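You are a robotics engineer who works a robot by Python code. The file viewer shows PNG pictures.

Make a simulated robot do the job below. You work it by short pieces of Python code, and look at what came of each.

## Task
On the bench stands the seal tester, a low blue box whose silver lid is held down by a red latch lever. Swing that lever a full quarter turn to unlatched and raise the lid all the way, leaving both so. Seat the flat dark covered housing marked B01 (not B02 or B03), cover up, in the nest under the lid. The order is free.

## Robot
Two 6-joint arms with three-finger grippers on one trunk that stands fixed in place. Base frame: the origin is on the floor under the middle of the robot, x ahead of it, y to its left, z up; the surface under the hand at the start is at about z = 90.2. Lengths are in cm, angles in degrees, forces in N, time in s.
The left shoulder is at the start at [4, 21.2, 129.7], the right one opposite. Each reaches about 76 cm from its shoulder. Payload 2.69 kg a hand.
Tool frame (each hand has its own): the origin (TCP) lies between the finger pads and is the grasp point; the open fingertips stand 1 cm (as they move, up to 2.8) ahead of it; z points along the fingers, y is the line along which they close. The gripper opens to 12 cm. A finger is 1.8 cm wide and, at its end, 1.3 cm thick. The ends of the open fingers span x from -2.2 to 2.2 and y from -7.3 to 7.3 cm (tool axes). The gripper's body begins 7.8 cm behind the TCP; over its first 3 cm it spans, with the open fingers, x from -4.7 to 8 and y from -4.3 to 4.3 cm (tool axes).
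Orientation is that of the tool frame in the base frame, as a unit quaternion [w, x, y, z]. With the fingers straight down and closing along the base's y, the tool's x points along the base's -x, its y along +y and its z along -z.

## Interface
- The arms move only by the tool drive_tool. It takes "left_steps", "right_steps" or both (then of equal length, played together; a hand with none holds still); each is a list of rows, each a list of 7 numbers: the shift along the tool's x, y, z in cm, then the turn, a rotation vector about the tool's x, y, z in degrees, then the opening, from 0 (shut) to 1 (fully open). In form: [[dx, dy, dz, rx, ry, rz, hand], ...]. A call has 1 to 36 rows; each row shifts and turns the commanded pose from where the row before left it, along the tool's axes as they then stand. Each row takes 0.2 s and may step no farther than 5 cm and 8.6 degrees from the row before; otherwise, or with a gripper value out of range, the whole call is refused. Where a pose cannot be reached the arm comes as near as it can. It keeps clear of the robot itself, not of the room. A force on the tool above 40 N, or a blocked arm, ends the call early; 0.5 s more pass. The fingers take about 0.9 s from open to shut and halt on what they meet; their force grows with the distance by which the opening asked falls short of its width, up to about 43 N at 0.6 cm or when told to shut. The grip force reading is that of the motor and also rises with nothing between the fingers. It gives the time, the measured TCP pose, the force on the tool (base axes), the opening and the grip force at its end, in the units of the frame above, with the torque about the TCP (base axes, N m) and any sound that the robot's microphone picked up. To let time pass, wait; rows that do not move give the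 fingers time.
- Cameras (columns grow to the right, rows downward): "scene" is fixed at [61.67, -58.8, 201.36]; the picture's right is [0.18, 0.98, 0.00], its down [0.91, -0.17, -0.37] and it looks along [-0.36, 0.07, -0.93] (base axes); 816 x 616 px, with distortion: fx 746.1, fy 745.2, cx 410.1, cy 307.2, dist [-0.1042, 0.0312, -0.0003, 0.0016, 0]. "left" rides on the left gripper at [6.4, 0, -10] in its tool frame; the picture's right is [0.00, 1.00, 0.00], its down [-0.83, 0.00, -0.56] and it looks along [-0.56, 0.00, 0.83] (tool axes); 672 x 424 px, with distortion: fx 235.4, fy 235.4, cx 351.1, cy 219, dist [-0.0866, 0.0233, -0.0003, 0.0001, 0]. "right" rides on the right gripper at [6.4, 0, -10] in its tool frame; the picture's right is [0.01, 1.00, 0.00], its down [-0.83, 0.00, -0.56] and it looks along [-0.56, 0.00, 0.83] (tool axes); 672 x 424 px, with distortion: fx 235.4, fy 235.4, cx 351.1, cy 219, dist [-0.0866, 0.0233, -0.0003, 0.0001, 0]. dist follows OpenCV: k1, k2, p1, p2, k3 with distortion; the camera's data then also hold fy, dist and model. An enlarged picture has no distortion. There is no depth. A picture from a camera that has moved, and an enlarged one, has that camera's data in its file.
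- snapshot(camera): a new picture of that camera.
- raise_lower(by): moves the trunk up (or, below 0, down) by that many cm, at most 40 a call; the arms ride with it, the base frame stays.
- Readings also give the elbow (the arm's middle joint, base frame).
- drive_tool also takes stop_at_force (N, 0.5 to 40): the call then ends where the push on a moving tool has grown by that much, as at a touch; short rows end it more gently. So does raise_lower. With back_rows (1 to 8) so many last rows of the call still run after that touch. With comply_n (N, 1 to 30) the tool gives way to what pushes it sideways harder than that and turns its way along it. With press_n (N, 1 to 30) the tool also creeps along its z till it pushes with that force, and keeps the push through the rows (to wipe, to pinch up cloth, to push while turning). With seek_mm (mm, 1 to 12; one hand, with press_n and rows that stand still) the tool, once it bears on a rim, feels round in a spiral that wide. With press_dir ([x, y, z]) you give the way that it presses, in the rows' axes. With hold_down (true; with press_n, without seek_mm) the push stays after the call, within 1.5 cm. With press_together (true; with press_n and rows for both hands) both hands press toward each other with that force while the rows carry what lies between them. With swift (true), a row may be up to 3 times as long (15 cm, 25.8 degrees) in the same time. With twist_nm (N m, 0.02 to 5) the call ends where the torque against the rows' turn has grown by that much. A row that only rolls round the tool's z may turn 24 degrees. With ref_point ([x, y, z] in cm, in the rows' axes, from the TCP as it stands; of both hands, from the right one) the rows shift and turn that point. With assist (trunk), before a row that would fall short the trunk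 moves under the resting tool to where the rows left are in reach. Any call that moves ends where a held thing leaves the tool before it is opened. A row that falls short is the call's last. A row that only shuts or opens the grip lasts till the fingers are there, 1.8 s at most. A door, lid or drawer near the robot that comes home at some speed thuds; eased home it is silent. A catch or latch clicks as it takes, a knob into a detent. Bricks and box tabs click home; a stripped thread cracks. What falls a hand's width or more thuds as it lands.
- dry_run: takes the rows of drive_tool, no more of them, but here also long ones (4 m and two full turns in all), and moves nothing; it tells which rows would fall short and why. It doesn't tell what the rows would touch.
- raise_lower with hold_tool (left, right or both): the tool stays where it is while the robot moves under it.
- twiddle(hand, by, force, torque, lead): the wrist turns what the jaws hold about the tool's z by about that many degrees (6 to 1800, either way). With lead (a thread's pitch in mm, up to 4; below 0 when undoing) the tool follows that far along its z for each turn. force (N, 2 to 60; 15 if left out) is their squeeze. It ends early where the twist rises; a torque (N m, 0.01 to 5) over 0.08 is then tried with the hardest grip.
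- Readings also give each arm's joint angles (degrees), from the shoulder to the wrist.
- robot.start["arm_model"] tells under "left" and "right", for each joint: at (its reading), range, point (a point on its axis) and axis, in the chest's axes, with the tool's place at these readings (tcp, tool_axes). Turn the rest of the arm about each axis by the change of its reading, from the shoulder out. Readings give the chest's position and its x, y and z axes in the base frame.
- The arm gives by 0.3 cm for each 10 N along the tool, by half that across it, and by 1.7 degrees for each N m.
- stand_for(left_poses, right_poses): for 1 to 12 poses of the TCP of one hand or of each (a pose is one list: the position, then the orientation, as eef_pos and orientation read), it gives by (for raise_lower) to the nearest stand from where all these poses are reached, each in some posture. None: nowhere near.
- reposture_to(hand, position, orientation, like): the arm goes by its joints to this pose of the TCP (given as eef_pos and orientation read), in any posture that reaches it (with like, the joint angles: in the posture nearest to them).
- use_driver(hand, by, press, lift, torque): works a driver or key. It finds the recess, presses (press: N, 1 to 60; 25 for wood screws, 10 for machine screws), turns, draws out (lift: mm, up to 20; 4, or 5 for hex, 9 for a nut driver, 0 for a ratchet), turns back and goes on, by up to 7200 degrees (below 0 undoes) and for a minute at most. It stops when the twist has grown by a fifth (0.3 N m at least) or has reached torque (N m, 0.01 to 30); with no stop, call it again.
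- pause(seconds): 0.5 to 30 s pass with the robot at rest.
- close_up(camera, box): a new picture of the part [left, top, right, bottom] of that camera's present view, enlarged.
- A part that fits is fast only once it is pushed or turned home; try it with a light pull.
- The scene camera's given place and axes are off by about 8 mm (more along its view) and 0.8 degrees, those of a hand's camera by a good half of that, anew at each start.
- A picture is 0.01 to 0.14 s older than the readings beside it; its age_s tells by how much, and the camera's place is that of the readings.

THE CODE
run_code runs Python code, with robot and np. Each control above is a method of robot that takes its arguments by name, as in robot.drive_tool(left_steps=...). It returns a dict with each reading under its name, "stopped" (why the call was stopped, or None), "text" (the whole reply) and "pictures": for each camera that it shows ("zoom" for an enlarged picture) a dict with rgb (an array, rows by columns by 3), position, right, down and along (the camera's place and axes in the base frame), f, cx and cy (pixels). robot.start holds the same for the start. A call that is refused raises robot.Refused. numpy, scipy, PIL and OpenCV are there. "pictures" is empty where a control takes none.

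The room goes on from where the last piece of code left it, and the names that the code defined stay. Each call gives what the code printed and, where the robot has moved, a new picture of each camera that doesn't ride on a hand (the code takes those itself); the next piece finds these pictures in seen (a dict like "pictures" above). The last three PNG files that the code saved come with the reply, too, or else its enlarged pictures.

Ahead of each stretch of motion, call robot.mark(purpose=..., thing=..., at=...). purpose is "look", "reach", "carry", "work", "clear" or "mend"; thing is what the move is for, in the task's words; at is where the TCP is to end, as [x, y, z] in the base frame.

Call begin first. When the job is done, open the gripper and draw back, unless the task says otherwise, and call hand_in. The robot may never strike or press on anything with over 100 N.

Request:
begin()

```text
The code runs in /workdir/runs/start0.
clock: 0.0
left_eef_pos: [55.27, 21.3, 122.68]
left_orientation: [-0.002, 0.0, 1.0, 0.001]
left_ft_force: [0.1, 0.2, -1.3]
left_moment: [0.01, 0.0, 0.02]
left_opening: 12.02
left_gripper_force: 0.0
left_joint angles: [103.3, 0.0, 0.0, 6.8, 0.0, -110.2, 0.0]
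left_elbow: [31.85, 21.1, 138.91]
right_eef_pos: [34.36, -40.34, 131.64]
right_orientation: [0.0, -0.001, 1.0, 0.0]
right_ft_force: [0.9, -1.4, -0.3]
right_moment: [0.01, -0.02, 0.0]
right_opening: 12.0
right_gripper_force: 0.0
right_joint angles: [-8.6, 145.8, 0.0, 85.0, 146.1, -85.5, -2.8]
right_elbow: [10.48, -37.72, 153.34]
trunk travel left (down, up): [-42.3, 7.4]
chest position: [0.09, -0.03, 129.66]
chest axes: [[1.0, 0.0, -0.0002], [0.0, 1.0, 0.0001], [0.0002, -0.0001, 1.0]]
at 0 s; pictures: scene
```

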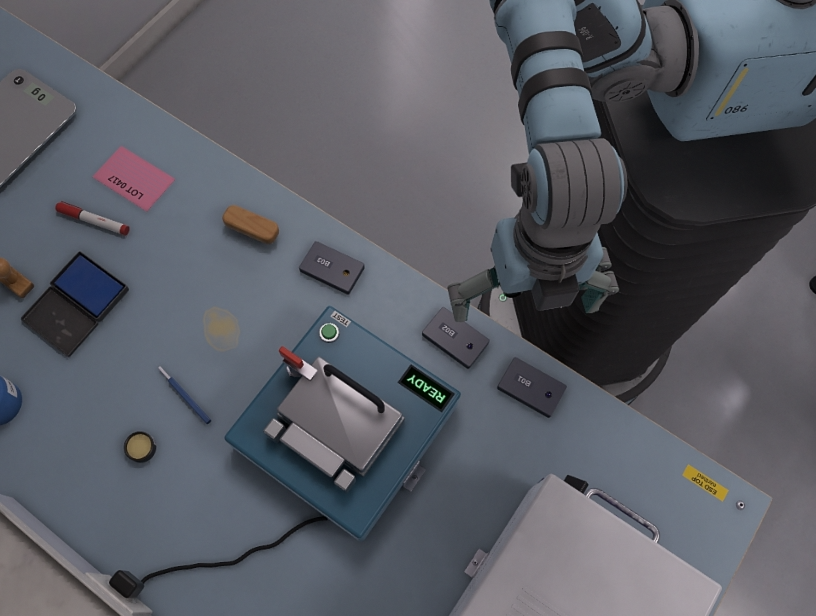

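```python
from PIL import Image
import cv2
print(robot.start.keys())
print(robot.start['arm_model'])
def save(p,n): Image.fromarray(np.asarray(p['rgb']).astype(np.uint8)).save(n)
z1=robot.close_up(camera='scene',box=[215,295,475,545])
print(z1['text'])
Z1=z1['pictures']['zoom']; save(Z1,'z1.png')
print({k:v for k,v in Z1.items() if k!='rgb'}, Z1['rgb'].shape)
l=robot.snapshot(camera='left'); r=robot.snapshot(camera='right')
L0=l['pictures']['left'];R0=r['pictures']['right']
save(L0,'l.png');save(R0,'r.png')
print({k:v for k,v in L0.items() if k!='rgb'})
S0=robot.start['pictures']['scene']
print({k:v for k,v in S0.items() if k!='rgb'})
```

```text
dict_keys(['stopped', 'text', 'clock', 'left_eef_pos', 'left_orientation', 'left_ft_force', 'left_moment', 'left_opening', 'left_gripper_force', 'left_joint angles', 'left_elbow', 'right_eef_pos', 'right_orientation', 'right_ft_force', 'right_moment', 'right_opening', 'right_gripper_force', 'right_joint angles', 'right_elbow', 'trunk travel left (down, up)', 'chest position', 'chest axes', 'pictures', 'arm_model'])
{'left': {'at': [103.27, 0.0, 0.0, 6.82, -0.01, -110.24, -0.02], 'range': [[-66.0, 170.0], [-23.0, 147.0], [0.0, 0.0], [2.0, 144.0], [-164.0, 164.0], [-115.0, 115.0], [-172.0, 172.0]], 'point': [[3.97, 14.75, 0.01], [3.97, 21.22, 0.01], [12.53, 21.22, 2.03], [31.87, 21.22, 9.44], [40.0, 21.22, 9.46], [55.25, 21.22, 15.05], [55.24, 21.22, 9.55]], 'axis': [[0.0, -1.0, 0.0001], [-0.2297, 0.0001, 0.9733], [0.0, 0.0, 0.0], [0.0, -1.0, 0.0001], [-0.9391, 0.0, -0.3437], [0.0001, -1.0, -0.0001], [0.0024, -0.0001, 1.0]], 'slides': [False, False, False, False, False, False, False], 'tcp': [55.2, 21.22, -6.99], 'tool_axes': [[-1.0, 0.0002, 0.0024], [0.0002, 1.0, 0.0001], [-0.0024, 0.0001, -1.0]]}, 'right': {'at': [-8.56, 145.81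, 0.0, 85.03, 146.1, -85.54, -2.83], 'range': [[-66.0, 170.0], [-23.0, 147.0], [0.0, 0.0], [2.0, 144.0], [-164.0, 164.0], [-115.0, 115.0], [-172.0, 172.0]], 'point': [[3.97, -14.72, 0.01], [3.97, -21.19, 0.01], [5.06, -26.13, 7.21], [10.32, -37.66, 23.58], [18.03, -39.59, 25.28], [34.21, -40.38, 24.03], [34.21, -40.38, 18.53]], 'axis': [[0.0, -1.0, 0.0001], [-0.9889, 0.0, 0.1486], [0.0, 0.0, 0.0], [0.0835, 0.8272, 0.5556], [0.9958, -0.0487, -0.0773], [-0.0488, -0.9988, 0.0005], [0.0005, -0.0005, -1.0]], 'slides': [False, False, False, False, False, False, False], 'tcp': [34.22, -40.39, 1.99], 'tool_axes': [[-1.0, -0.0006, -0.0005], [-0.0006, 1.0, -0.0005], [0.0005, -0.0005, -1.0]]}}
2.40 times; it has an f, cx and cy of its own
{'position': array([ 61.67, -58.8 , 201.36]), 'right': array([0.1801, 0.9836, 0.    ]), 'down': array([ 0.9138, -0.1674, -0.3702]), 'along': array([-0.3641,  0.0667, -0.929 ]), 'f': 1791.3, 'cx': 568.1, 'cy': 29.5, 'age_s': 0.101} (612, 816, 3)
{'position': array([ 48.89,  21.24, 132.51]), 'right': array([ 0.0053,  1.    , -0.    ]), 'down': array([ 0.8333, -0.0044,  0.5528]), 'along': array([ 0.5528, -0.0029, -0.8333]), 'f': 235.4, 'cx': 351.1, 'cy': 219.0, 'fy': 235.4, 'dist': array([-0.0866,  0.0233, -0.0003,  0.0001,  0.    ]), 'model': 'radial', 'age_s': 0.024}
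{'position': array([ 61.67, -58.8 , 201.36]), 'right': array([0.1801, 0.9836, 0.    ]), 'down': array([ 0.9138, -0.1674, -0.3702]), 'along': array([-0.3641,  0.0667, -0.929 ]), 'f': 746.1, 'cx': 410.1, 'cy': 307.2, 'fy': 745.2, 'dist': array([-0.1042,  0.0312, -0.0003,  0.0016,  0.    ]), 'model': 'radial', 'age_s': 0.101}
at 0 s; pictures: z1.png, l.png, r.png
```

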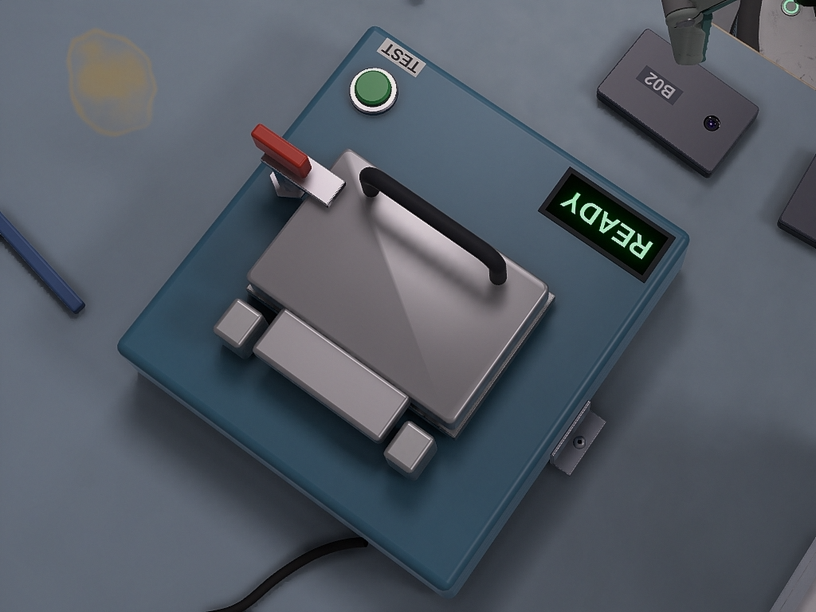

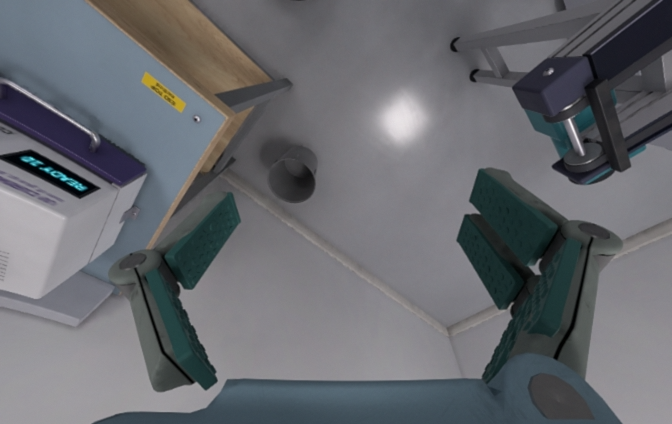

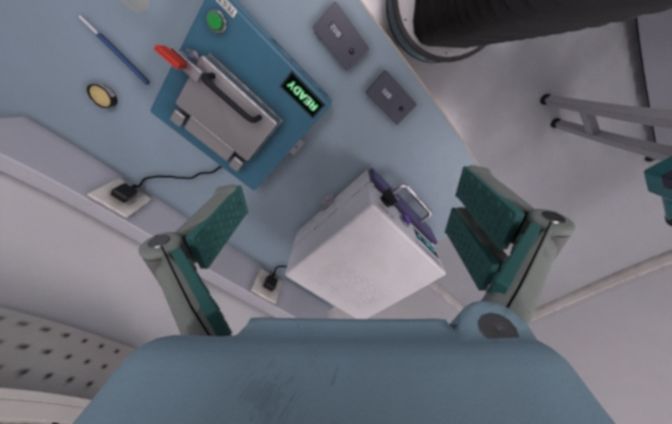

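```python
def cu(cam,box,name=None):
    z=robot.close_up(camera=cam,box=box)['pictures']['zoom']
    if name: save(z,name)
    return z
Z2=cu('scene',[255,325,355,400],'z2.png')
RZ1=cu('right',[130,0,360,200],'rz1.png')
RZ2=cu('right',[140,25,250,110],'rz2.png')
for z in (Z2,RZ1,RZ2): print({k:v for k,v in z.items() if k!='rgb'},z['rgb'].shape)
```

```text
{'position': array([ 61.67, -58.8 , 201.36]), 'right': array([0.1801, 0.9836, 0.    ]), 'down': array([ 0.9138, -0.1674, -0.3702]), 'along': array([-0.3641,  0.0667, -0.929 ]), 'f': 6024.5, 'cx': 1261.6, 'cy': -143.5, 'age_s': 0.101} (612, 816, 3)
{'position': array([ 27.87, -40.57, 141.58]), 'right': array([-4.8e-03,  1.0e+00, -3.0e-04]), 'down': array([0.8312, 0.0042, 0.5558]), 'along': array([ 0.5558,  0.0024, -0.8313]), 'f': 454.9, 'cx': 558.8, 'cy': 459.1, 'age_s': 0.048} (422, 672, 3)
{'position': array([ 27.87, -40.57, 141.58]), 'right': array([-4.8e-03,  1.0e+00, -3.0e-04]), 'down': array([0.8312, 0.0042, 0.5558]), 'along': array([ 0.5558,  0.0024, -0.8313]), 'f': 1014.1, 'cx': 1055.1, 'cy': 907.3, 'age_s': 0.048} (422, 672, 3)
at 0 s; pictures: z2.png, rz1.png, rz2.png
```

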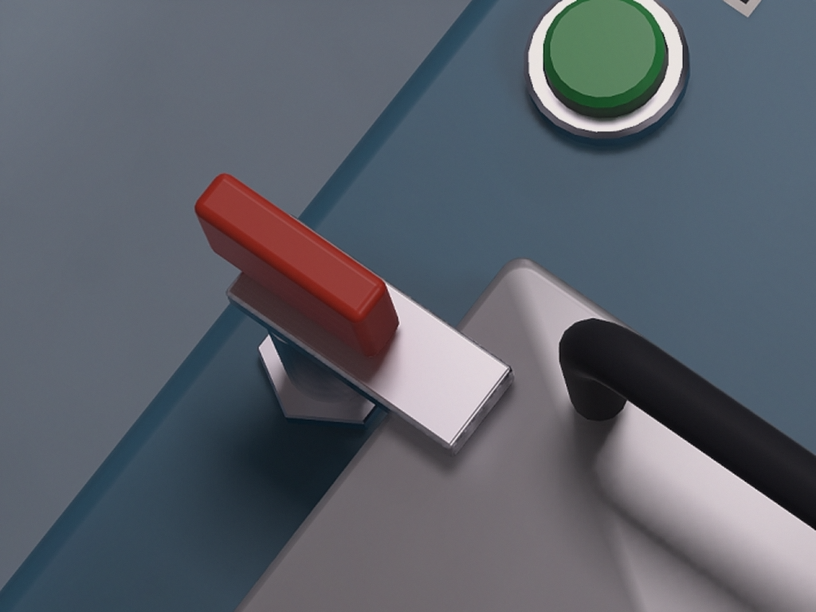

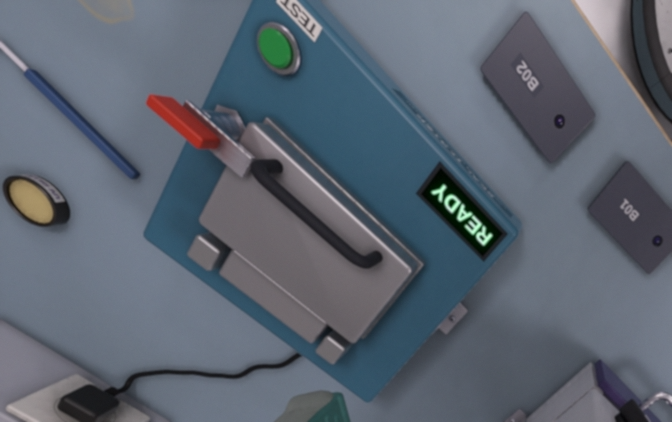

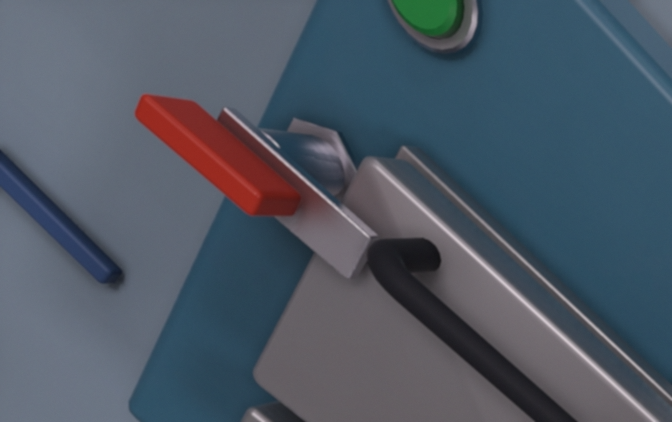

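```python
np.set_printoptions(precision=2,suppress=True)
def ray(p,u,v):
    fx=p['f'];fy=p.get('fy',fx)
    if 'dist' in p:
        K=np.array([[fx,0,p['cx']],[0,fy,p['cy']],[0,0,1.]])
        x,y=cv2.undistortPoints(np.array([[[u,v]]],float),K,np.array(p['dist'],float))[0,0]
    else: x=(u-p['cx'])/fx;y=(v-p['cy'])/fy
    d=np.array(p['right'])*x+np.array(p['down'])*y+np.array(p['along'])
    return np.array(p['position'],float),d/np.linalg.norm(d)
def onz(p,u,v,z):
    o,d=ray(p,u,v);return o+d*(z-o[2])/d[2]
def tri(*obs):
    A=np.zeros((3,3));b=np.zeros(3);rs=[ray(*o) for o in obs]
    for o,d in rs:
        M=np.eye(3)-np.outer(d,d);A+=M;b+=M@o
    X=np.linalg.solve(A,b)
    return X,[round(float(np.linalg.norm(np.cross(X-o,d))),2) for o,d in rs]
def proj(p,X):
    d=np.array(X,float)-p['position'];x=d@p['right']/(d@p['along']);y=d@p['down']/(d@p['along'])
    if 'dist' in p:
        k1,k2,p1,p2,k3=p['dist'];r2=x*x+y*y;s=1+k1*r2+k2*r2*r2
        x,y=x*s+2*p1*x*y+p2*(r2+2*x*x),y*s+p1*(r2+2*y*y)+2*p2*x*y
    return np.array([p['cx']+p['f']*x,p['cy']+p.get('fy',p['f'])*y])
pts={'B':((Z1,689,238),(RZ1,518,231)),'C':((Z1,446,595),(RZ1,369,401)),'D':((Z1,118,349),(RZ1,144,235)),
'btn':((Z1,373,86),(RZ1,273,48)),
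'lv1':((Z2,222,175),(RZ2,145,96)),'lv2':((Z2,196,210),(RZ2,136,113)),'lv3':((Z2,358,320),(RZ2,250,213)),'lv4':((Z2,385,283),(RZ2,263,196)),
'pl1':((Z2,510,368),(RZ2,372,237)),'pl2':((Z2,450,447),(RZ2,349,277)),
'lidFL':((Z2,522,261),(RZ2,368,158)),'lidRL':((Z1,247,279),(RZ1,199,220)),'lidRR':((Z1,451,424),(RZ1,355,341)),'lidFR':((Z1,548,287),(RZ1,413,269)),
'hbL':((Z1,238,323),(RZ1,203,254)),'hbR':((Z1,409,447),(RZ1,331,350)),
'B02lens':((Z1,711,122),(RZ1,560,121)),'screw':((Z1,579,442),(RZ1,452,319)),'pen':((Z1,79,307),(RZ1,134,174))}
for k,o in pts.items(): print(k,*tri(*o))
ZB=cu('scene',[480,345,585,425],'zb.png')
RB=cu('right',[350,60,430,130],'rb.png')
```

```text
B [ 33.98 -45.27  90.54] [0.66, 0.66]
C [ 52.7  -64.01  91.5 ] [0.45, 0.45]
D [ 34.6  -81.93  91.56] [0.13, 0.13]
btn [ 20.59 -64.04  92.09] [0.16, 0.16]
lv1 [ 24.24 -70.86  98.69] [0.12, 0.12]
lv2 [ 24.72 -71.43  98.57] [0.07, 0.07]
lv3 [ 27.42 -68.77  98.72] [0.15, 0.15]
lv4 [ 26.87 -68.18  98.69] [0.21, 0.21]
pl1 [ 28.03 -66.35  96.06] [0.26, 0.26]
pl2 [ 29.32 -67.62  96.17] [0.24, 0.24]
lidFL [ 25.68 -65.98  95.26] [0.16, 0.16]
lidRL [ 32.78 -73.05  95.6 ] [0.15, 0.15]
lidRR [ 43.71 -62.03  95.61] [0.49, 0.49]
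lidFR [ 36.68 -54.95  95.32] [0.56, 0.56]
hbL [ 35.5  -73.78  95.88] [0.25, 0.25]
hbR [ 44.61 -64.65  95.84] [0.47, 0.47]
B02lens [ 24.63 -41.2   84.06] [0.81, 0.81]
screw [ 44.51 -54.32  85.05] [0.66, 0.66]
pen [ 29.66 -85.66  84.76] [0.12, 0.12]
at 0 s; pictures: zb.png, rb.png
```

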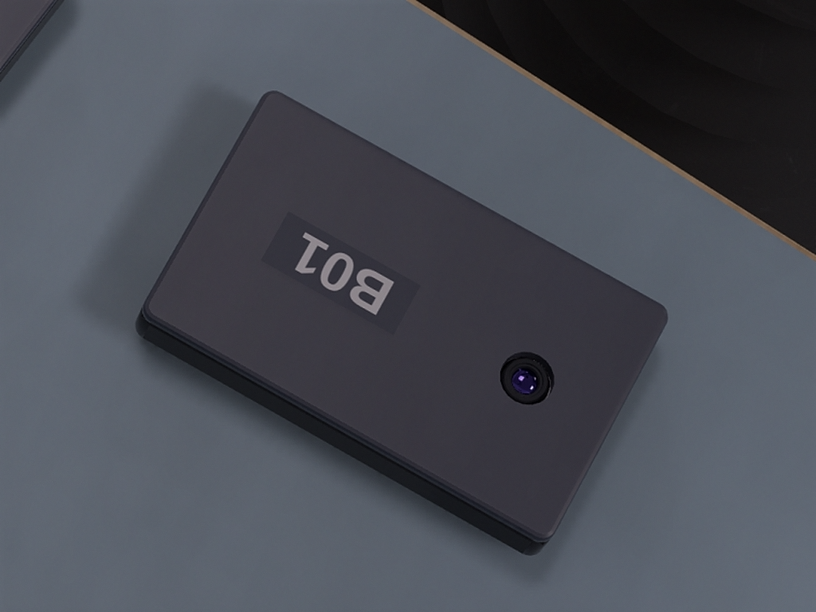

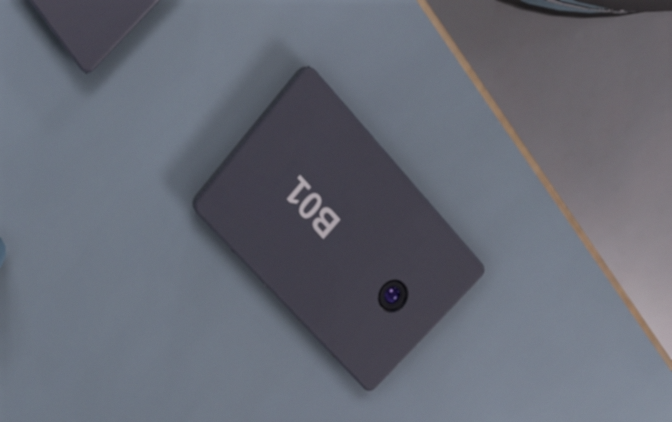

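```python
ZH=cu('scene',[430,210,640,350])
im=np.ascontiguousarray(ZH['rgb']).copy()
T=np.array(robot.start['right_eef_pos'])
for dx,dy in [(-.9,-6),(.9,-6),(-.9,-7.3),(.9,-7.3),(-2.2,6),(2.2,6),(-2.2,7.3),(2.2,7.3)]:
    q=proj(ZH,T+[dx,dy,-1]);cv2.circle(im,(int(q[0]),int(q[1])),2,(255,0,0),-1)
q=proj(ZH,R0['position']);cv2.circle(im,(int(q[0]),int(q[1])),3,(255,255,0),-1)
Image.fromarray(im).save('zh.png')
for z in (84,90.2):
    print(z,[onz(S0,*p,z) for p in [(0,7),(771,497),(741,505)]])
print(tri((S0,741,505),(L0,196,119)),tri((S0,771,497),(L0,228,119)),tri((S0,705,483),(L0,164,92)))
print(tri((ZB,526,378),(RB,393,295)))
LZ=cu('left',[120,50,260,150],'lz.png')
ZE=cu('scene',[660,440,800,545],'ze.png')
```

```text
84 [array([ -68.07, -124.21,   84.  ]), array([57.68, -0.24, 84.  ]), array([57.88, -5.44, 84.  ])]
90.2 [array([ -61.22, -120.75,   90.2 ]), array([57.89, -3.34, 90.2 ]), array([58.08, -8.25, 90.2 ])]
(array([57.13, -7.33, 87.79]), [0.89, 0.89]) (array([57.21, -1.76, 86.78]), [0.57, 0.57]) (array([ 52.61, -11.71,  87.7 ]), [1.1, 1.1])
(array([ 35.49, -30.77,  86.93]), [0.98, 0.98])
at 0 s; pictures: zh.png, lz.png, ze.png
```

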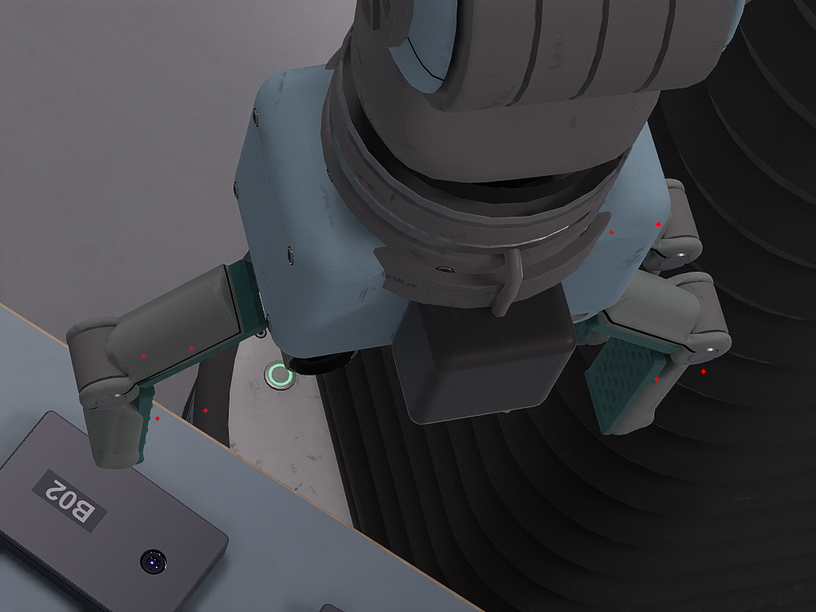

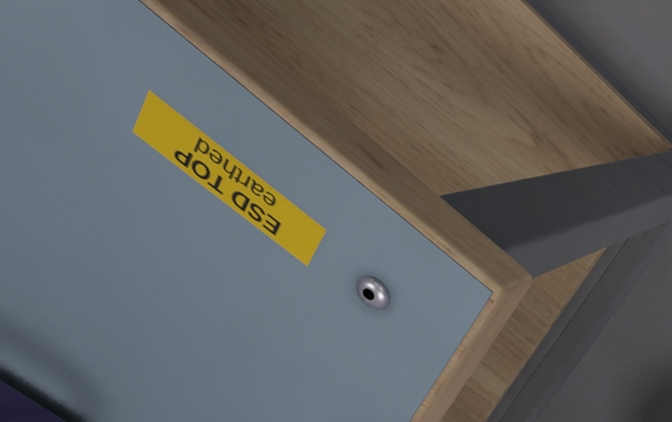

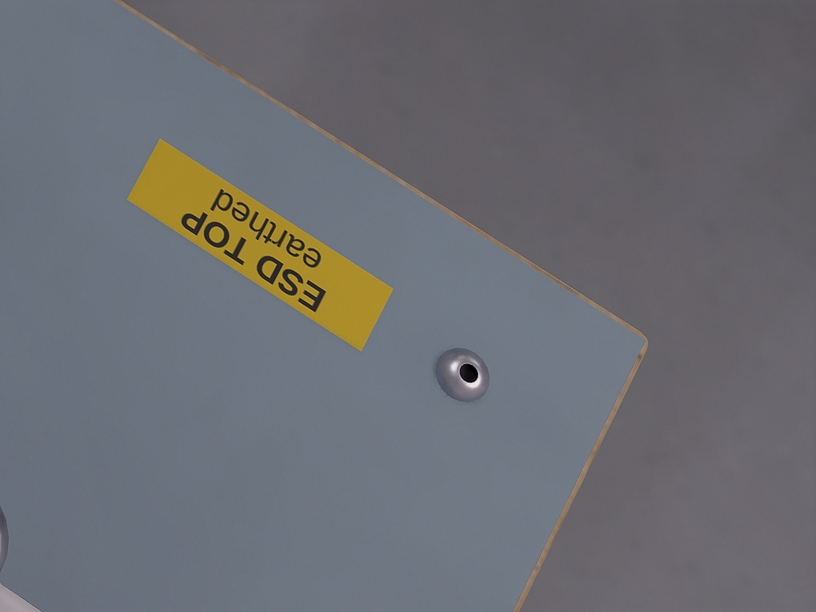

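```python
from scipy.spatial.transform import Rotation as Rot
from scipy.optimize import least_squares
for p in (S0,Z1,Z2,ZB,ZH,ZE): p['cam']='scene'
for p in (R0,RZ1,RZ2,RB): p['cam']='right'
for p in (L0,LZ): p['cam']='left'
CAL={'scene':np.zeros(6),'right':np.zeros(6),'left':np.zeros(6)}
def fix(p,cal=None):
    c=(cal or CAL)[p['cam']]
    M=np.array([p['right'],p['down'],p['along']],float).T
    U,_,Vt=np.linalg.svd(M);M=U@Vt
    M2=M@Rot.from_rotvec(np.radians(c[3:])).as_matrix()
    q=dict(p);q['position']=np.array(p['position'])+M@c[:3];q['right'],q['down'],q['along']=M2.T
    return q
OBS={k:list(v) for k,v in pts.items()}
OBS.update({'b1lens':[(ZB,526,378),(RB,393,295)],'b1a':[(ZB,269,88),(RB,307,63)],'b1b':[(ZB,671,310),(RB,487,269)],'b1c':[(ZB,549,543),(RB,370,393)],'b1d':[(ZB,143,314),(RB,192,204)],
'y1':[(ZE,160,139),(LZ,149,90)],'y2':[(ZE,127,199),(LZ,132,131)],'y3':[(ZE,361,351),(LZ,307,266)],'y4':[(ZE,393,289),(LZ,326,231)],'corner':[(ZE,644,340),(LZ,492,293)]})
ZPRI={'y1':(90.2,.4),'y2':(90.2,.4),'y3':(90.2,.4),'y4':(90.2,.4),'corner':(90.2,.4),'screw':(90.6,.4),'pen':(90.7,.4)}
KNOWN=[(ZH,141,463,T+[.9,-6,-1]),(ZH,96,467,T+[.9,-7.3,-1]),(ZH,601,432,T+[2.2,6,-1]),(ZH,648,427,T+[2.2,7.3,-1])]
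def BA(verbose=True):
    keys=list(OBS)
    X0=np.array([tri(*[(fix(p),u,v) for p,u,v in OBS[k]])[0] for k in keys])
    def res(x):
        cal={'scene':x[:6],'right':x[6:12],'left':x[12:18]};X=x[18:].reshape(-1,3);r=[];cache={}
        def F(p):
            if id(p) not in cache: cache[id(p)]=fix(p,cal)
            return cache[id(p)]
        r+=list(x[:6]/[.7,.7,1.2,.7,.7,.7])+list(x[6:18]/.4)
        for k,Xi in zip(keys,X):
            for p,u,v in OBS[k]: r+=list((proj(F(p),Xi)-[u,v])/(2.5 if p['f']>300 else 1.))
            if k in ZPRI: r.append((Xi[2]-ZPRI[k][0])/ZPRI[k][1])
        for p,u,v,Xi in KNOWN: r+=list((proj(F(p),Xi)-[u,v])/10)
        return np.array(r)
    s=least_squares(res,np.r_[CAL['scene'],CAL['right'],CAL['left'],X0.ravel()],loss='soft_l1')
    CAL.update({'scene':s.x[:6],'right':s.x[6:12],'left':s.x[12:18]})
    P=dict(zip(keys,s.x[18:].reshape(-1,3)))
    print(CAL,s.cost)
    if verbose:
        for k in keys: print(k,P[k],[round(float(np.linalg.norm(proj(fix(p),P[k])-[u,v])),1) for p,u,v in OBS[k]])
    return P
P=BA()
for p,u,v,Xi in KNOWN: print(proj(fix(p),Xi)-[u,v])
```

```text
{'scene': array([ 0.59, -0.14,  1.35,  0.93,  0.86, -0.09]), 'right': array([ 0.16,  0.16, -0.89, -0.05,  0.15, -0.02]), 'left': array([-0.12,  0.13,  0.26, -0.19,  0.12, -0.22])} 8.38544306988534
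B [ 33.38 -43.99  96.18] [0.4, 0.5]
C [ 50.95 -61.59  95.86] [0.6, 1.2]
D [ 33.94 -78.16  96.41] [0.9, 1.0]
btn [ 21.22 -61.13  98.35] [0.6, 0.5]
lv1 [ 24.37 -67.71 103.5 ] [1.2, 1.3]
lv2 [ 24.82 -68.25 103.36] [1.4, 1.6]
lv3 [ 27.31 -65.79 103.49] [1.1, 1.5]
lv4 [ 26.79 -65.24 103.51] [1.8, 2.5]
pl1 [ 27.88 -63.5  101.21] [1.3, 2.0]
pl2 [ 29.07 -64.71 101.18] [0.3, 0.5]
lidFL [ 25.76 -63.08 100.66] [1.0, 1.5]
lidRL [ 32.25 -69.86 100.32] [1.2, 1.3]
lidRR [ 42.45 -59.72  99.98] [0.0, 0.0]
lidFR [ 35.87 -53.02 100.25] [0.4, 0.6]
hbL [ 34.77 -70.6  100.42] [0.2, 0.2]
hbR [ 43.3  -62.18 100.12] [0.1, 0.1]
B02lens [ 25.   -40.33  91.91] [0.9, 1.2]
screw [ 43.16 -52.42  90.56] [0.3, 0.5]
pen [ 29.39 -81.36  90.58] [0.4, 0.8]
b1lens [ 34.74 -30.28  91.62] [0.3, 0.6]
b1a [ 27.89 -33.91  91.66] [0.6, 0.9]
b1b [ 33.89 -27.05  91.6 ] [0.0, 0.1]
b1c [ 38.05 -30.67  91.53] [0.0, 0.0]
b1d [ 31.98 -37.46  91.31] [0.6, 1.0]
y1 [ 48.88 -11.8   90.28] [0.6, 0.7]
y2 [ 50.26 -13.21  90.28] [0.6, 0.7]
y3 [55.24 -8.31 90.18] [0.1, 0.2]
y4 [53.86 -6.9  90.19] [0.3, 0.5]
corner [56.35 -0.63 90.01] [0.5, 0.8]
[ 3.5  -0.24]
[-0.2   4.04]
[-0.18  0.2 ]
[ 0.38 -2.95]
at 0 s; pictures: none, as the robot has not moved
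```

```python
U=np.array([1,1,0])/2**.5;W=np.array([1,-1,0])/2**.5;Zv=np.array([0,0,1.])
def uw(X): return np.array([X@U,X@W,X[2]])
def xyz(u,w,z): return U*u+W*w+Zv*z
for k in P: print(k,uw(P[k]))
def t2(*o): 
    X,e=tri(*[(fix(p),u,v) for p,u,v in o]);return uw(X),e
print('hex',[uw(onz(fix(Z2),*q,96.8)) for q in [(259,349),(286,416),(363,422)]])
print('hexR',[uw(onz(fix(RZ2),*q,96.8)) for q in [(293,120),(333,132),(354,172)]])
print('plate rear',uw(onz(fix(Z2),228,291,101.2)),uw(onz(fix(Z2),293,214,101.2)),uw(onz(fix(RZ2),224,108,101.2)))
print('handleL',t2((Z2,590,352),(RZ2,387,258)),'footL',t2((Z2,598,395),(RZ2,425,255)))
print('handleR',t2((Z1,497,262),(RZ1,365,262)),'footR',t2((Z1,498,276),(RZ1,376,258)))
AM=robot.start['arm_model']['right']
def FK(q,chest=np.array([0.09,-0.03,129.66])):
    Tm=np.eye(4);pp=[]
    for i in range(7):
        pp.append((Tm@np.r_[AM['point'][i],1])[:3]+chest)
        a=np.array(AM['axis'][i]);
        if np.linalg.norm(a)<.5: continue
        Rm=Rot.from_rotvec(a/np.linalg.norm(a)*np.radians(q[i]-AM['at'][i])).as_matrix();M=np.eye(4);M[:3,:3]=Rm;M[:3,3]=AM['point'][i]-Rm@AM['point'][i];Tm=Tm@M
    return (Tm@np.r_[AM['tcp'],1])[:3]+chest,Tm[:3,:3]@np.array(AM['tool_axes']).T,np.array(pp)
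IDX=[0,1,3,4,5,6];LO=np.array(AM['range'])[IDX,0];HI=np.array(AM['range'])[IDX,1]
def IK(p,Rm,q0,dz=0):
    ch=np.array([0.09,-0.03,129.66+dz])
    def full(x): q=np.zeros(7);q[IDX]=x;return q
    def r(x):
        a,b,_=FK(full(x),ch);return np.r_[a-p,np.degrees(Rot.from_matrix(b@Rm.T).as_rotvec())*.3]
    s=least_squares(r,np.clip(np.array(q0)[IDX],LO+.01,HI-.01),bounds=(LO,HI));return full(s.x),np.linalg.norm(s.fun)
def allIK(p,Rm,dz=0,n=25):
    out=[];rng=np.random.default_rng(0)
    for i in range(n):
        q0=np.zeros(7);q0[IDX]=rng.uniform(LO,HI);q,e=IK(p,Rm,q0,dz)
        if e<.05 and not any(np.abs(q-o).max()<2 for o in out): out.append(q)
    return out
RD=np.diag([-1.,1,-1])
def Rz(a): return Rot.from_rotvec([0,0,np.radians(a)]).as_matrix()
def Rax(ax,a): return Rot.from_rotvec(np.array(ax)*np.radians(a)).as_matrix()
q0=np.array(robot.start['right_joint angles'])
for yaw in (45,-45,135,-135):
    print(yaw,allIK(np.array([25.8,-66.75,103.5]),Rz(yaw)@RD))
```

```text
B [-7.5  54.71 96.18]
C [-7.53 79.58 95.86]
D [-31.27  79.26  96.41]
btn [-28.22  58.23  98.35]
lv1 [-30.64  65.11 103.5 ]
lv2 [-30.71  65.81 103.36]
lv3 [-27.21  65.83 103.49]
lv4 [-27.18  65.08 103.51]
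pl1 [-25.19  64.62 101.21]
pl2 [-25.21  66.31 101.18]
lidFL [-26.39  62.82 100.66]
lidRL [-26.59  72.2  100.32]
lidRR [-12.21  72.24  99.98]
lidFR [-12.13  62.85 100.25]
hbL [-25.34  74.51 100.42]
hbR [-13.35  74.59 100.12]
B02lens [-10.84  46.2   91.91]
screw [-6.55 67.58 90.56]
pen [-36.75  78.31  90.58]
b1lens [ 3.15 45.97 91.62]
b1a [-4.25 43.7  91.66]
b1b [ 4.83 43.09 91.6 ]
b1c [ 5.22 48.6  91.53]
b1d [-3.87 49.1  91.31]
y1 [26.22 42.91 90.28]
y2 [26.19 44.88 90.28]
y3 [33.19 44.93 90.18]
y4 [33.21 42.96 90.19]
corner [39.4  40.29 90.01]
hex [array([-30.35,  66.  ,  96.8 ]), array([-29.18,  66.72,  96.8 ]), array([-27.98,  66.02,  96.8 ])]
hexR [array([-30.38,  65.03,  96.8 ]), array([-29.24,  64.35,  96.8 ]), array([-28.2 ,  64.95,  96.8 ])]
plate rear [-30.05  66.26 101.2 ] [-29.99  64.51 101.2 ] [-30.01  64.65 101.2 ]
handleL (array([-23.74,  64.02, 103.22]), [0.02, 0.02]) footL (array([-23.82,  64.03, 100.68]), [0.0, 0.0])
handleR (array([-14.84,  63.99, 103.49]), [0.02, 0.02]) footR (array([-14.75,  64.09, 100.96]), [0.0, 0.0])
45 [array([-40.2 , 103.43,   0.  ,  49.94, 126.56, -67.69, -87.58]), array([  18.54,   76.63,    0.  ,   49.99, -111.99,   95.89,   96.05]), array([ 18.63,  76.58,   0.  ,  49.92,  67.91, -95.92, -84.01]), array([-40.12, 103.41,   0.  ,  49.97, -53.51,  67.71,  92.46])]
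-45 [array([ 18.63,  76.58,   0.  ,  49.93,  67.91, -95.92,   6.  ]), array([-40.19, 103.43,   0.  ,  49.94, 126.55, -67.69,   2.43])]
135 [array([  18.59,   76.61,    0.  ,   49.97, -112.03,   95.91,    6.03]), array([-40.17, 103.43,   0.  ,  49.95, -53.46,  67.7 ,   2.43])]
-135 [array([  18.59,   76.61,    0.  ,   49.98, -112.03,   95.91,  -83.96]), array([-40.24, 103.45,   0.  ,  49.92, 126.6 , -67.68,  92.4 ]), array([ 18.68,  76.56,   0.  ,  49.91,  67.86, -95.94,  95.98])]
at 0 s; pictures: none, as the robot has not moved
```

```python
piv=xyz(-29.1,65.45,104.5)
print(piv)
for dz in (-15,-10,-5,0,4,7):
    print(dz,IK(piv,Rz(45)@RD,[-40,103,0,50,126,-67,-87],dz),IK(piv,Rz(45)@RD,[18,76,0,50,68,-96,-84],dz))
last=robot.start
def pose(r=None):
    r=r or last
    w,x,y,z=r['right_orientation'];return np.array(r['right_eef_pos'],float),Rot.from_quat([x,y,z,w]).as_matrix()
CMD=[*pose(),1.0]
def rows_from(wps,start=None):
    p,Rm,_=start or CMD;rows=[]
    for p2,R2,g in wps:
        rows.append([*map(float,Rm.T@(p2-p)),*map(float,np.degrees(Rot.from_matrix(Rm.T@R2).as_rotvec())),float(g)]);p,Rm=p2,R2
    return rows
def line(p2,R2,g2,start=None,step=3.5,ang=7,n=None,ease=True,via=None):
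    p,Rm,g=start or CMD
    rv=Rot.from_matrix(Rm.T@R2).as_rotvec()
    d=np.linalg.norm(p2-p) if via is None else np.linalg.norm(via-p)+np.linalg.norm(p2-via)
    n=n or int(np.ceil(max(d/step,np.degrees(np.linalg.norm(rv))/ang,1)*(1.3 if ease else 1)))
    out=[]
    for i in range(1,n+1):
        t=i/n;s=(.5*t+.5*(3*t*t-2*t**3)) if ease else t
        pp=p+(p2-p)*s if via is None else (1-s)**2*p+2*s*(1-s)*via+s*s*p2
        out.append((pp,Rm@Rot.from_rotvec(rv*s).as_matrix(),g+(g2-g)*s))
    return out
w1=line(piv+[0,0,8],Rz(45)@RD,.4)
print(robot.dry_run(right_steps=rows_from(w1))['text'])
for yaw in (135,-45):
    print(robot.dry_run(right_steps=rows_from(w1+[(piv,Rz(45)@RD,.4),(piv,Rz(yaw)@RD,.4)]))['text'])
```

```text
[ 25.7  -66.86 104.5 ]
-15 (array([-20.47, 112.26,   0.  ,  40.34, 119.78, -92.54, -89.91]), np.float64(2.1898489988415905e-11)) (array([  38.22,   85.88,    0.  ,   59.72,   64.86, -115.  ,  -80.84]), np.float64(2.0305139581954963))
-10 (array([-17.74, 106.05,   0.  ,  47.52, 113.6 , -87.32, -85.52]), np.float64(1.2802358329683688e-14)) (array([  42.78,   78.28,    0.  ,   52.26,   53.49, -115.  ,  -86.98]), np.float64(0.5203030446784839))
-5 (array([-21.62, 102.  ,   0.  ,  50.46, 112.86, -80.75, -84.11]), np.float64(1.2180007672465841e-13)) (array([  31.44,   78.  ,    0.  ,   50.44,   60.66, -106.83,  -85.59]), np.float64(1.627397659784921e-10))
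0 (array([-36.24, 102.68,   0.  ,  50.05, 123.21, -70.16, -86.76]), np.float64(9.401279590847705e-12)) (array([ 19.74,  77.33,   0.  ,  50.03,  67.77, -97.27, -84.17]), np.float64(2.3616557066652803e-11))
4 (array([-54.23, 106.35,   0.  ,  47.27, 140.11, -61.04, -93.09]), np.float64(4.264684536748712e-12)) (array([ 17.71,  73.66,   0.  ,  47.25,  66.18, -92.39, -85.68]), np.float64(5.834826852350536e-14))
7 (array([-66.  , 108.88,   0.  ,  45.73, 152.22, -55.33, -97.98]), np.float64(0.18833862415298833)) (array([ 18.88,  70.02,   0.  ,  43.43,  62.78, -89.31, -88.03]), np.float64(5.736343163626749e-14))
every row is in reach
every row is in reach
every row is in reach
at 0 s; pictures: scene
```

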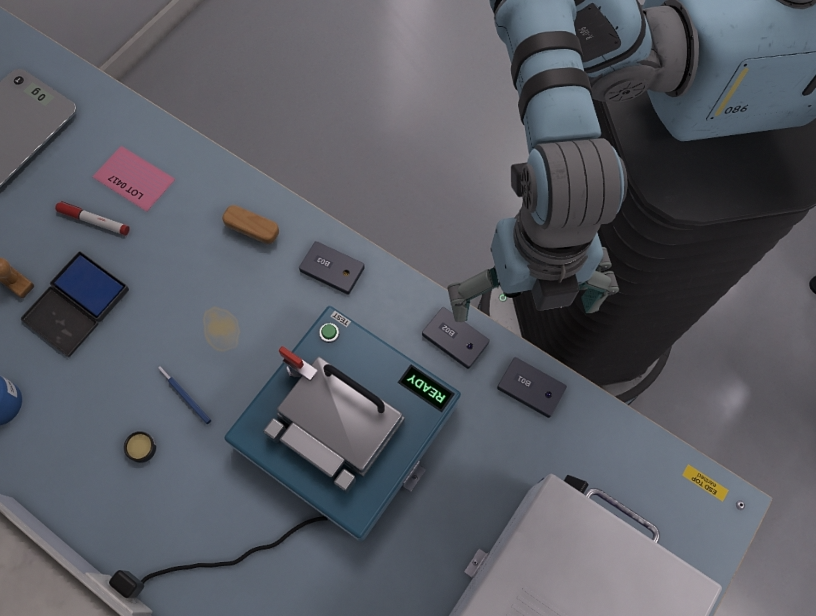

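```python
def go(wps,show=True,**kw):
    global last,CMD
    r=robot.drive_tool(right_steps=rows_from(wps),**kw);last=r
    if r['stopped'] or 'comply_n' in kw or 'press_n' in kw: CMD=[*pose(r),wps[-1][2]]
    else: CMD=list(wps[-1])
    if show: rep(r)
    return r
def rep(r):
    p,Rm=pose(r)
    print('stopped',r['stopped'],'t',r['clock'],'pos',p,'uw',uw(p),'x',uw(Rm[:,0]).round(3),'z',uw(Rm[:,2]).round(3),'yaw %.1f'%np.degrees(np.arctan2(-Rm[1,0],-Rm[0,0])))
    print(' F',r['right_ft_force'],'M',r['right_moment'],'open',r['right_opening'],'gf',r['right_gripper_force'],'q',r['right_joint angles'],'chest',r['chest position'])
    extra=[l for l in r['text'].split('\n') if not l.startswith(('left_','right_','clock','chest','trunk'))]
    if extra: print(extra)
def snap(name=None,cam='right'):
    p=robot.snapshot(camera=cam)['pictures'][cam];p['cam']=cam
    if name: save(p,name)
    return p
def cu(cam,box,name=None):
    z=robot.close_up(camera=cam,box=[int(b) for b in box])['pictures']['zoom'];z['cam']=cam
    if name: save(z,name)
    return z
tgt=piv+[0,0,7]
robot.mark(purpose='reach',thing='red latch lever',at=list(map(float,piv)))
go(line(tgt,Rz(45)@RD,.3,via=(CMD[0]*.2+tgt*.8)+[0,0,6]))
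R1=snap('r1.png')
```

```text
stopped None t 3.3 pos [ 25.57 -67.   111.49] uw [-29.3   65.46 111.49] x [-1.  0.  0.] z [-0.   -0.01 -1.  ] yaw 45.0
 F [0.0, 0.2, -0.6] M [0.0, -0.01, 0.01] open 3.6 gf 0.1 q [-20.3, 103.7, 0.0, 48.8, 113.4, -83.7, -85.2] chest [0.12, -0.06, 129.66]
["right joints allow a turn about the tool's z of: [250.0, -80.0]"]
at 3 s; pictures: scene, r1.png
```

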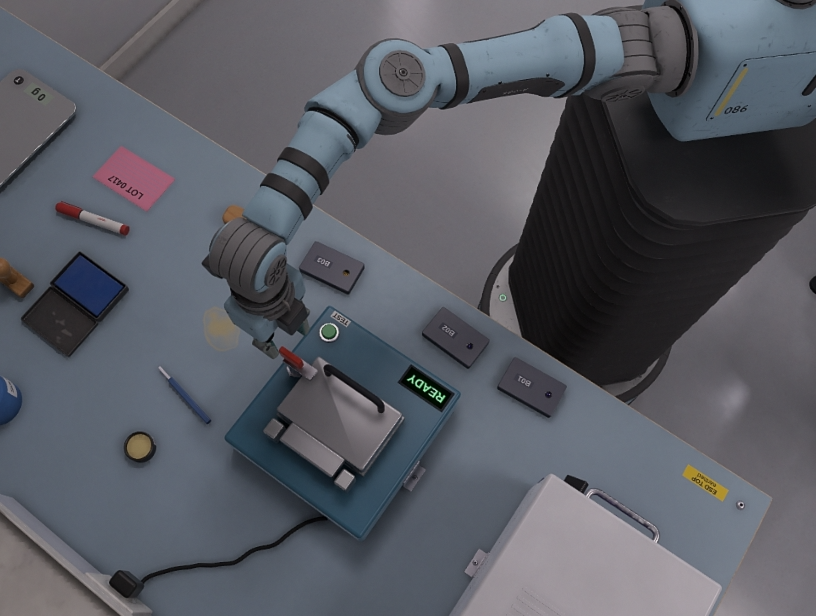

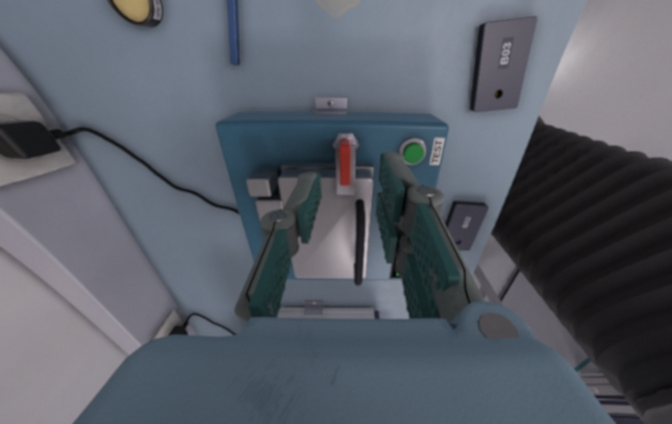

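```python
R1a=cu('right',[290,120,410,205],'r1a.png')
R1b=cu('right',[205,90,465,295],'r1b.png')
S1=cu('scene',[235,300,355,390],'s1.png')
```

```text
at 3 s; pictures: r1a.png, r1b.png, s1.png
```

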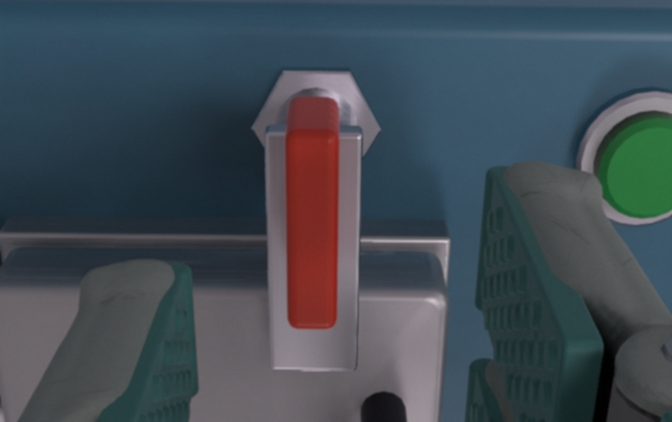

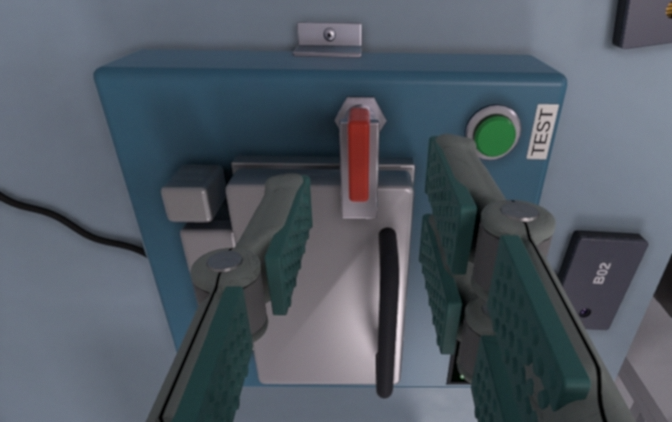

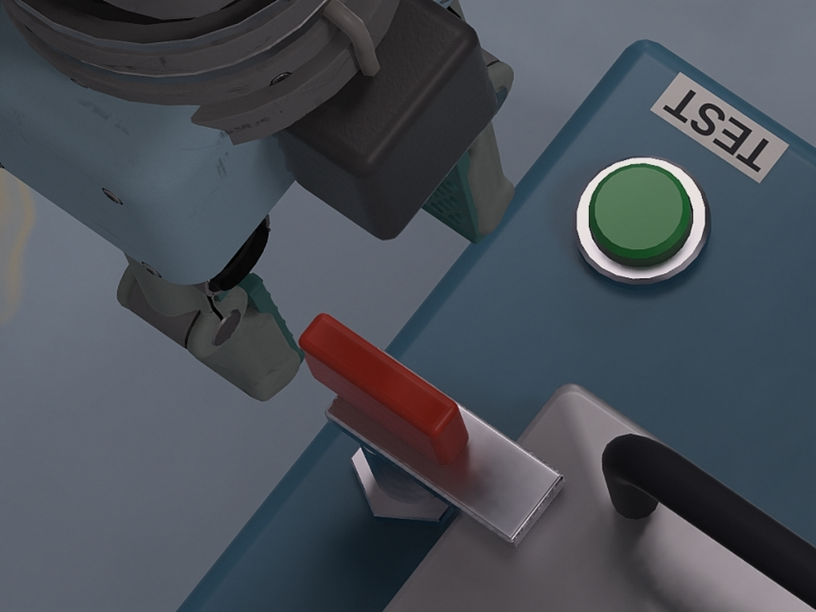

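```python
OBS['lv1'].append((R1a,335,133));OBS['lv2'].append((R1a,289,133));OBS['lv3'].append((R1a,291,325));OBS['lv4'].append((R1a,333,325))
OBS['pl1'].append((R1a,355,368));OBS['pl2'].append((R1a,274,368))
OBS['pl3']=[(Z2,229,291),(R1a,268,133)];OBS['pl4']=[(RZ2,224,109),(R1a,360,133)]
OBS['hx1']=[(Z2,259,349),(R1a,283,71)];OBS['hx2']=[(Z2,286,416),(R1a,251,128)];OBS['hx3']=[(RZ2,293,120),(R1a,349,71)];OBS['hx4']=[(RZ2,334,131),(R1a,381,129)]
OBS['T1']=[(S1,651,108),(R1b,537,104)];OBS['T2']=[(S1,679,72),(R1b,559,104)];OBS['T3']=[(S1,789,146),(R1b,547,159),(RZ1,323,28)];OBS['T4']=[(S1,761,182),(R1b,526,159),(RZ1,314,42)]
OBS['btn'].append((R1b,495,136));OBS['hbL'].append((R1b,186,203));OBS['B02lens'].append((R1b,585,312));OBS['D'].append((R1b,96,72));OBS['pen'].append((R1,235,62))
OBS['B03hole']=[(S0,346,272),(R1,499,94)]
P=BA(False)
for k in P: print(k,uw(P[k]),[round(float(np.linalg.norm(proj(fix(p),P[k])-[u,v])),1) for p,u,v in OBS[k]])
for p,u,v,Xi in KNOWN: print(proj(fix(p),Xi)-[u,v])
p,Rm=pose()
for loc in [(.9,-1.8,2.6),(-.9,-1.8,2.6),(2.2,1.8,2.6),(-2.2,1.8,2.6)]:
    print(loc,proj(fix(R1a),p+Rm@loc),proj(fix(S1),p+Rm@loc))
```

```text
{'scene': array([ 0.7 , -0.79,  1.45,  0.38,  0.82, -0.33]), 'right': array([ 0.21,  0.33, -0.74, -0.18,  0.23, -0.31]), 'left': array([-0.1 ,  0.22,  0.38, -0.28,  0.19, -0.3 ])} 12.50043904158016
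B [-7.25 54.96 96.09] [0.4, 0.5]
C [-7.18 79.82 95.92] [0.5, 1.0]
D [-30.79  79.56  96.61] [1.2, 1.7, 1.0]
btn [-28.05  58.59  98.06] [1.3, 0.6, 0.7]
lv1 [-30.33  65.42 103.52] [1.0, 1.4, 1.2]
lv2 [-30.33  66.15 103.51] [1.2, 3.2, 0.6]
lv3 [-26.9   66.15 103.55] [1.0, 1.6, 0.6]
lv4 [-26.89  65.39 103.52] [2.1, 2.3, 0.7]
pl1 [-24.87  64.93 101.3 ] [1.3, 2.0, 0.4]
pl2 [-24.86  66.62 101.31] [1.2, 1.2, 0.9]
lidFL [-26.09  63.14 100.66] [1.4, 2.1]
lidRL [-26.25  72.51 100.38] [1.2, 1.3]
lidRR [-11.9   72.48 100.04] [0.2, 0.2]
lidFR [-11.86  63.11 100.26] [0.5, 0.7]
hbL [-25.07  74.84 100.32] [1.1, 0.8, 0.7]
hbR [-13.03  74.83 100.19] [0.2, 0.4]
B02lens [-10.64  46.43  91.41] [0.9, 1.0, 0.4]
screw [-6.22 67.86 90.54] [0.3, 0.6]
pen [-36.41  78.75  90.56] [1.0, 0.8, 0.3]
b1lens [ 3.39 46.17 91.4 ] [0.5, 0.9]
b1a [-4.03 43.91 91.32] [0.6, 1.0]
b1b [ 5.07 43.27 91.35] [0.3, 0.5]
b1c [ 5.47 48.79 91.35] [0.1, 0.2]
b1d [-3.63 49.34 91.07] [0.7, 1.3]
y1 [26.45 43.05 90.26] [0.6, 0.7]
y2 [26.43 45.02 90.27] [0.7, 0.8]
y3 [33.43 45.04 90.2 ] [0.1, 0.1]
y4 [33.44 43.07 90.2 ] [0.3, 0.5]
corner [39.63 40.39 90.05] [0.5, 0.9]
pl3 [-29.67  66.6  101.33] [0.4, 0.4]
pl4 [-29.67  64.94 101.28] [1.2, 0.7]
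hx1 [-29.81  66.47  97.42] [0.4, 0.5]
hx2 [-28.63  67.18  97.48] [0.3, 0.3]
hx3 [-29.82  65.11  97.4 ] [1.3, 0.8]
hx4 [-28.64  64.39  97.48] [0.2, 0.2]
T1 [-29.51  56.3   97.14] [0.7, 2.0]
T2 [-29.52  55.25  97.14] [0.1, 0.2]
T3 [-26.49  55.25  97.11] [0.7, 1.2, 1.2]
T4 [-26.48  56.33  97.19] [0.6, 1.3, 0.4]
B03hole [-33.62  47.47  91.69] [0.7, 0.1]
[ 2.1  -2.16]
[-1.72  1.96]
[-0.65  0.02]
[ 0.06 -2.99]
(0.9, -1.8, 2.6) [187.26 269.83] [228.08 300.73]
(-0.9, -1.8, 2.6) [195.92 395.99] [301.87 351.67]
(2.2, 1.8, 2.6) [483.65 170.4 ] [291.65 121.1 ]
(-2.2, 1.8, 2.6) [458.35 479.63] [471.   242.85]
at 3 s; pictures: none, as the robot has not moved
```

```python
piv=xyz(-28.63,65.78,104.55)
robot.mark(purpose='reach',thing='red latch lever',at=list(map(float,piv)))
go(line(piv,Rz(45)@RD,.22,step=2,via=piv+[0,0,3]),stop_at_force=10)
R2=snap('r2.png');R2a=cu('right',[290,150,410,260],'r2a.png')
```

```text
stopped None t 6.5 pos [ 26.11 -66.82 104.41] uw [-28.79  65.71 104.41] x [-1.  0. -0.] z [ 0.  0. -1.] yaw 45.0
 F [-0.1, 0.1, -0.3] M [-0.02, 0.0, -0.03] open 2.62 gf 0.1 q [-40.7, 104.7, 0.0, 48.4, 128.3, -68.9, -88.5] chest [0.1, -0.06, 129.66]
["right joints allow a turn about the tool's z of: [260.0, -80.0]"]
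at 6 s; pictures: scene, r2.png, r2a.png
```

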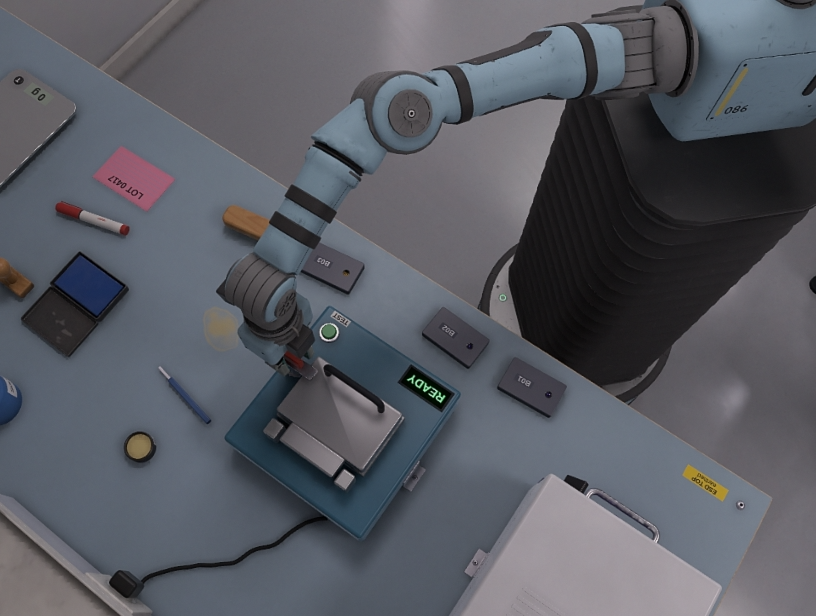

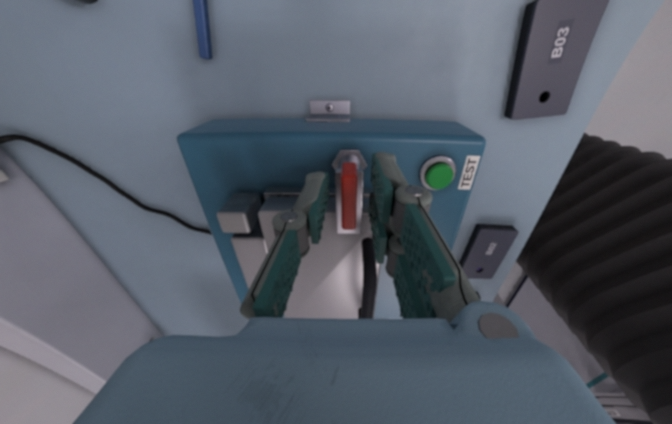

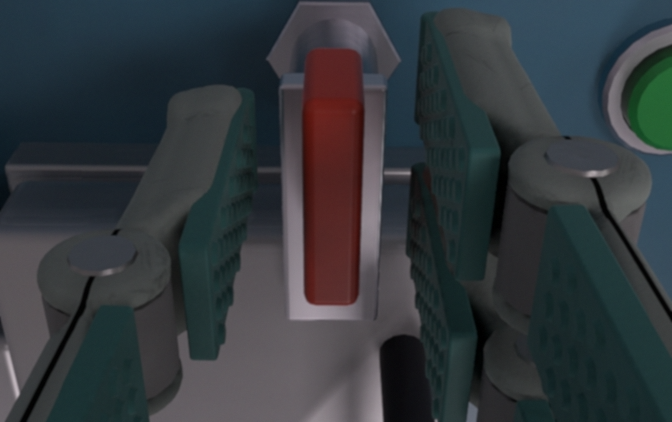

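```python
piv=xyz(-28.52,65.82,104.6)
robot.mark(purpose='work',thing='red latch lever',at=list(map(float,piv)))
go([(piv,Rz(45)@RD,.12),(piv,Rz(45)@RD,0)])
go([(piv,Rz(45-a)@RD,0) for a in (.7,1.4,2.1,2.8,3.6,4.5,5.5,7)],twist_nm=.25)
R3a=cu('right',[290,150,410,260],'r3a.png')
```

```text
stopped None t 7.1 pos [ 26.17 -66.71 104.48] uw [-28.67  65.68 104.48] x [-1.  0. -0.] z [ 0.  0. -1.] yaw 45.0
 F [-0.6, -0.2, 0.8] M [-0.02, 0.06, 0.03] open 0.91 gf 42.9 q [-41.1, 105.0, 0.0, 48.4, 128.7, -68.8, -88.5] chest [0.06, -0.03, 129.66]
["right joints allow a turn about the tool's z of: [260.0, -80.0]"]
stopped None t 9.0 pos [ 26.16 -66.7  104.48] uw [-28.67  65.66 104.48] x [-0.99 -0.12 -0.  ] z [ 0.  0. -1.] yaw 38.3
 F [-1.7, 2.0, -0.4] M [-0.07, 0.05, 0.03] open 0.91 gf 42.5 q [-40.9, 104.9, 0.0, 48.5, 128.5, -68.9, -81.7] chest [0.07, -0.04, 129.66]
["right joints allow a turn about the tool's z of: [250.0, -90.0]"]
at 9 s; pictures: scene, r3a.png
```

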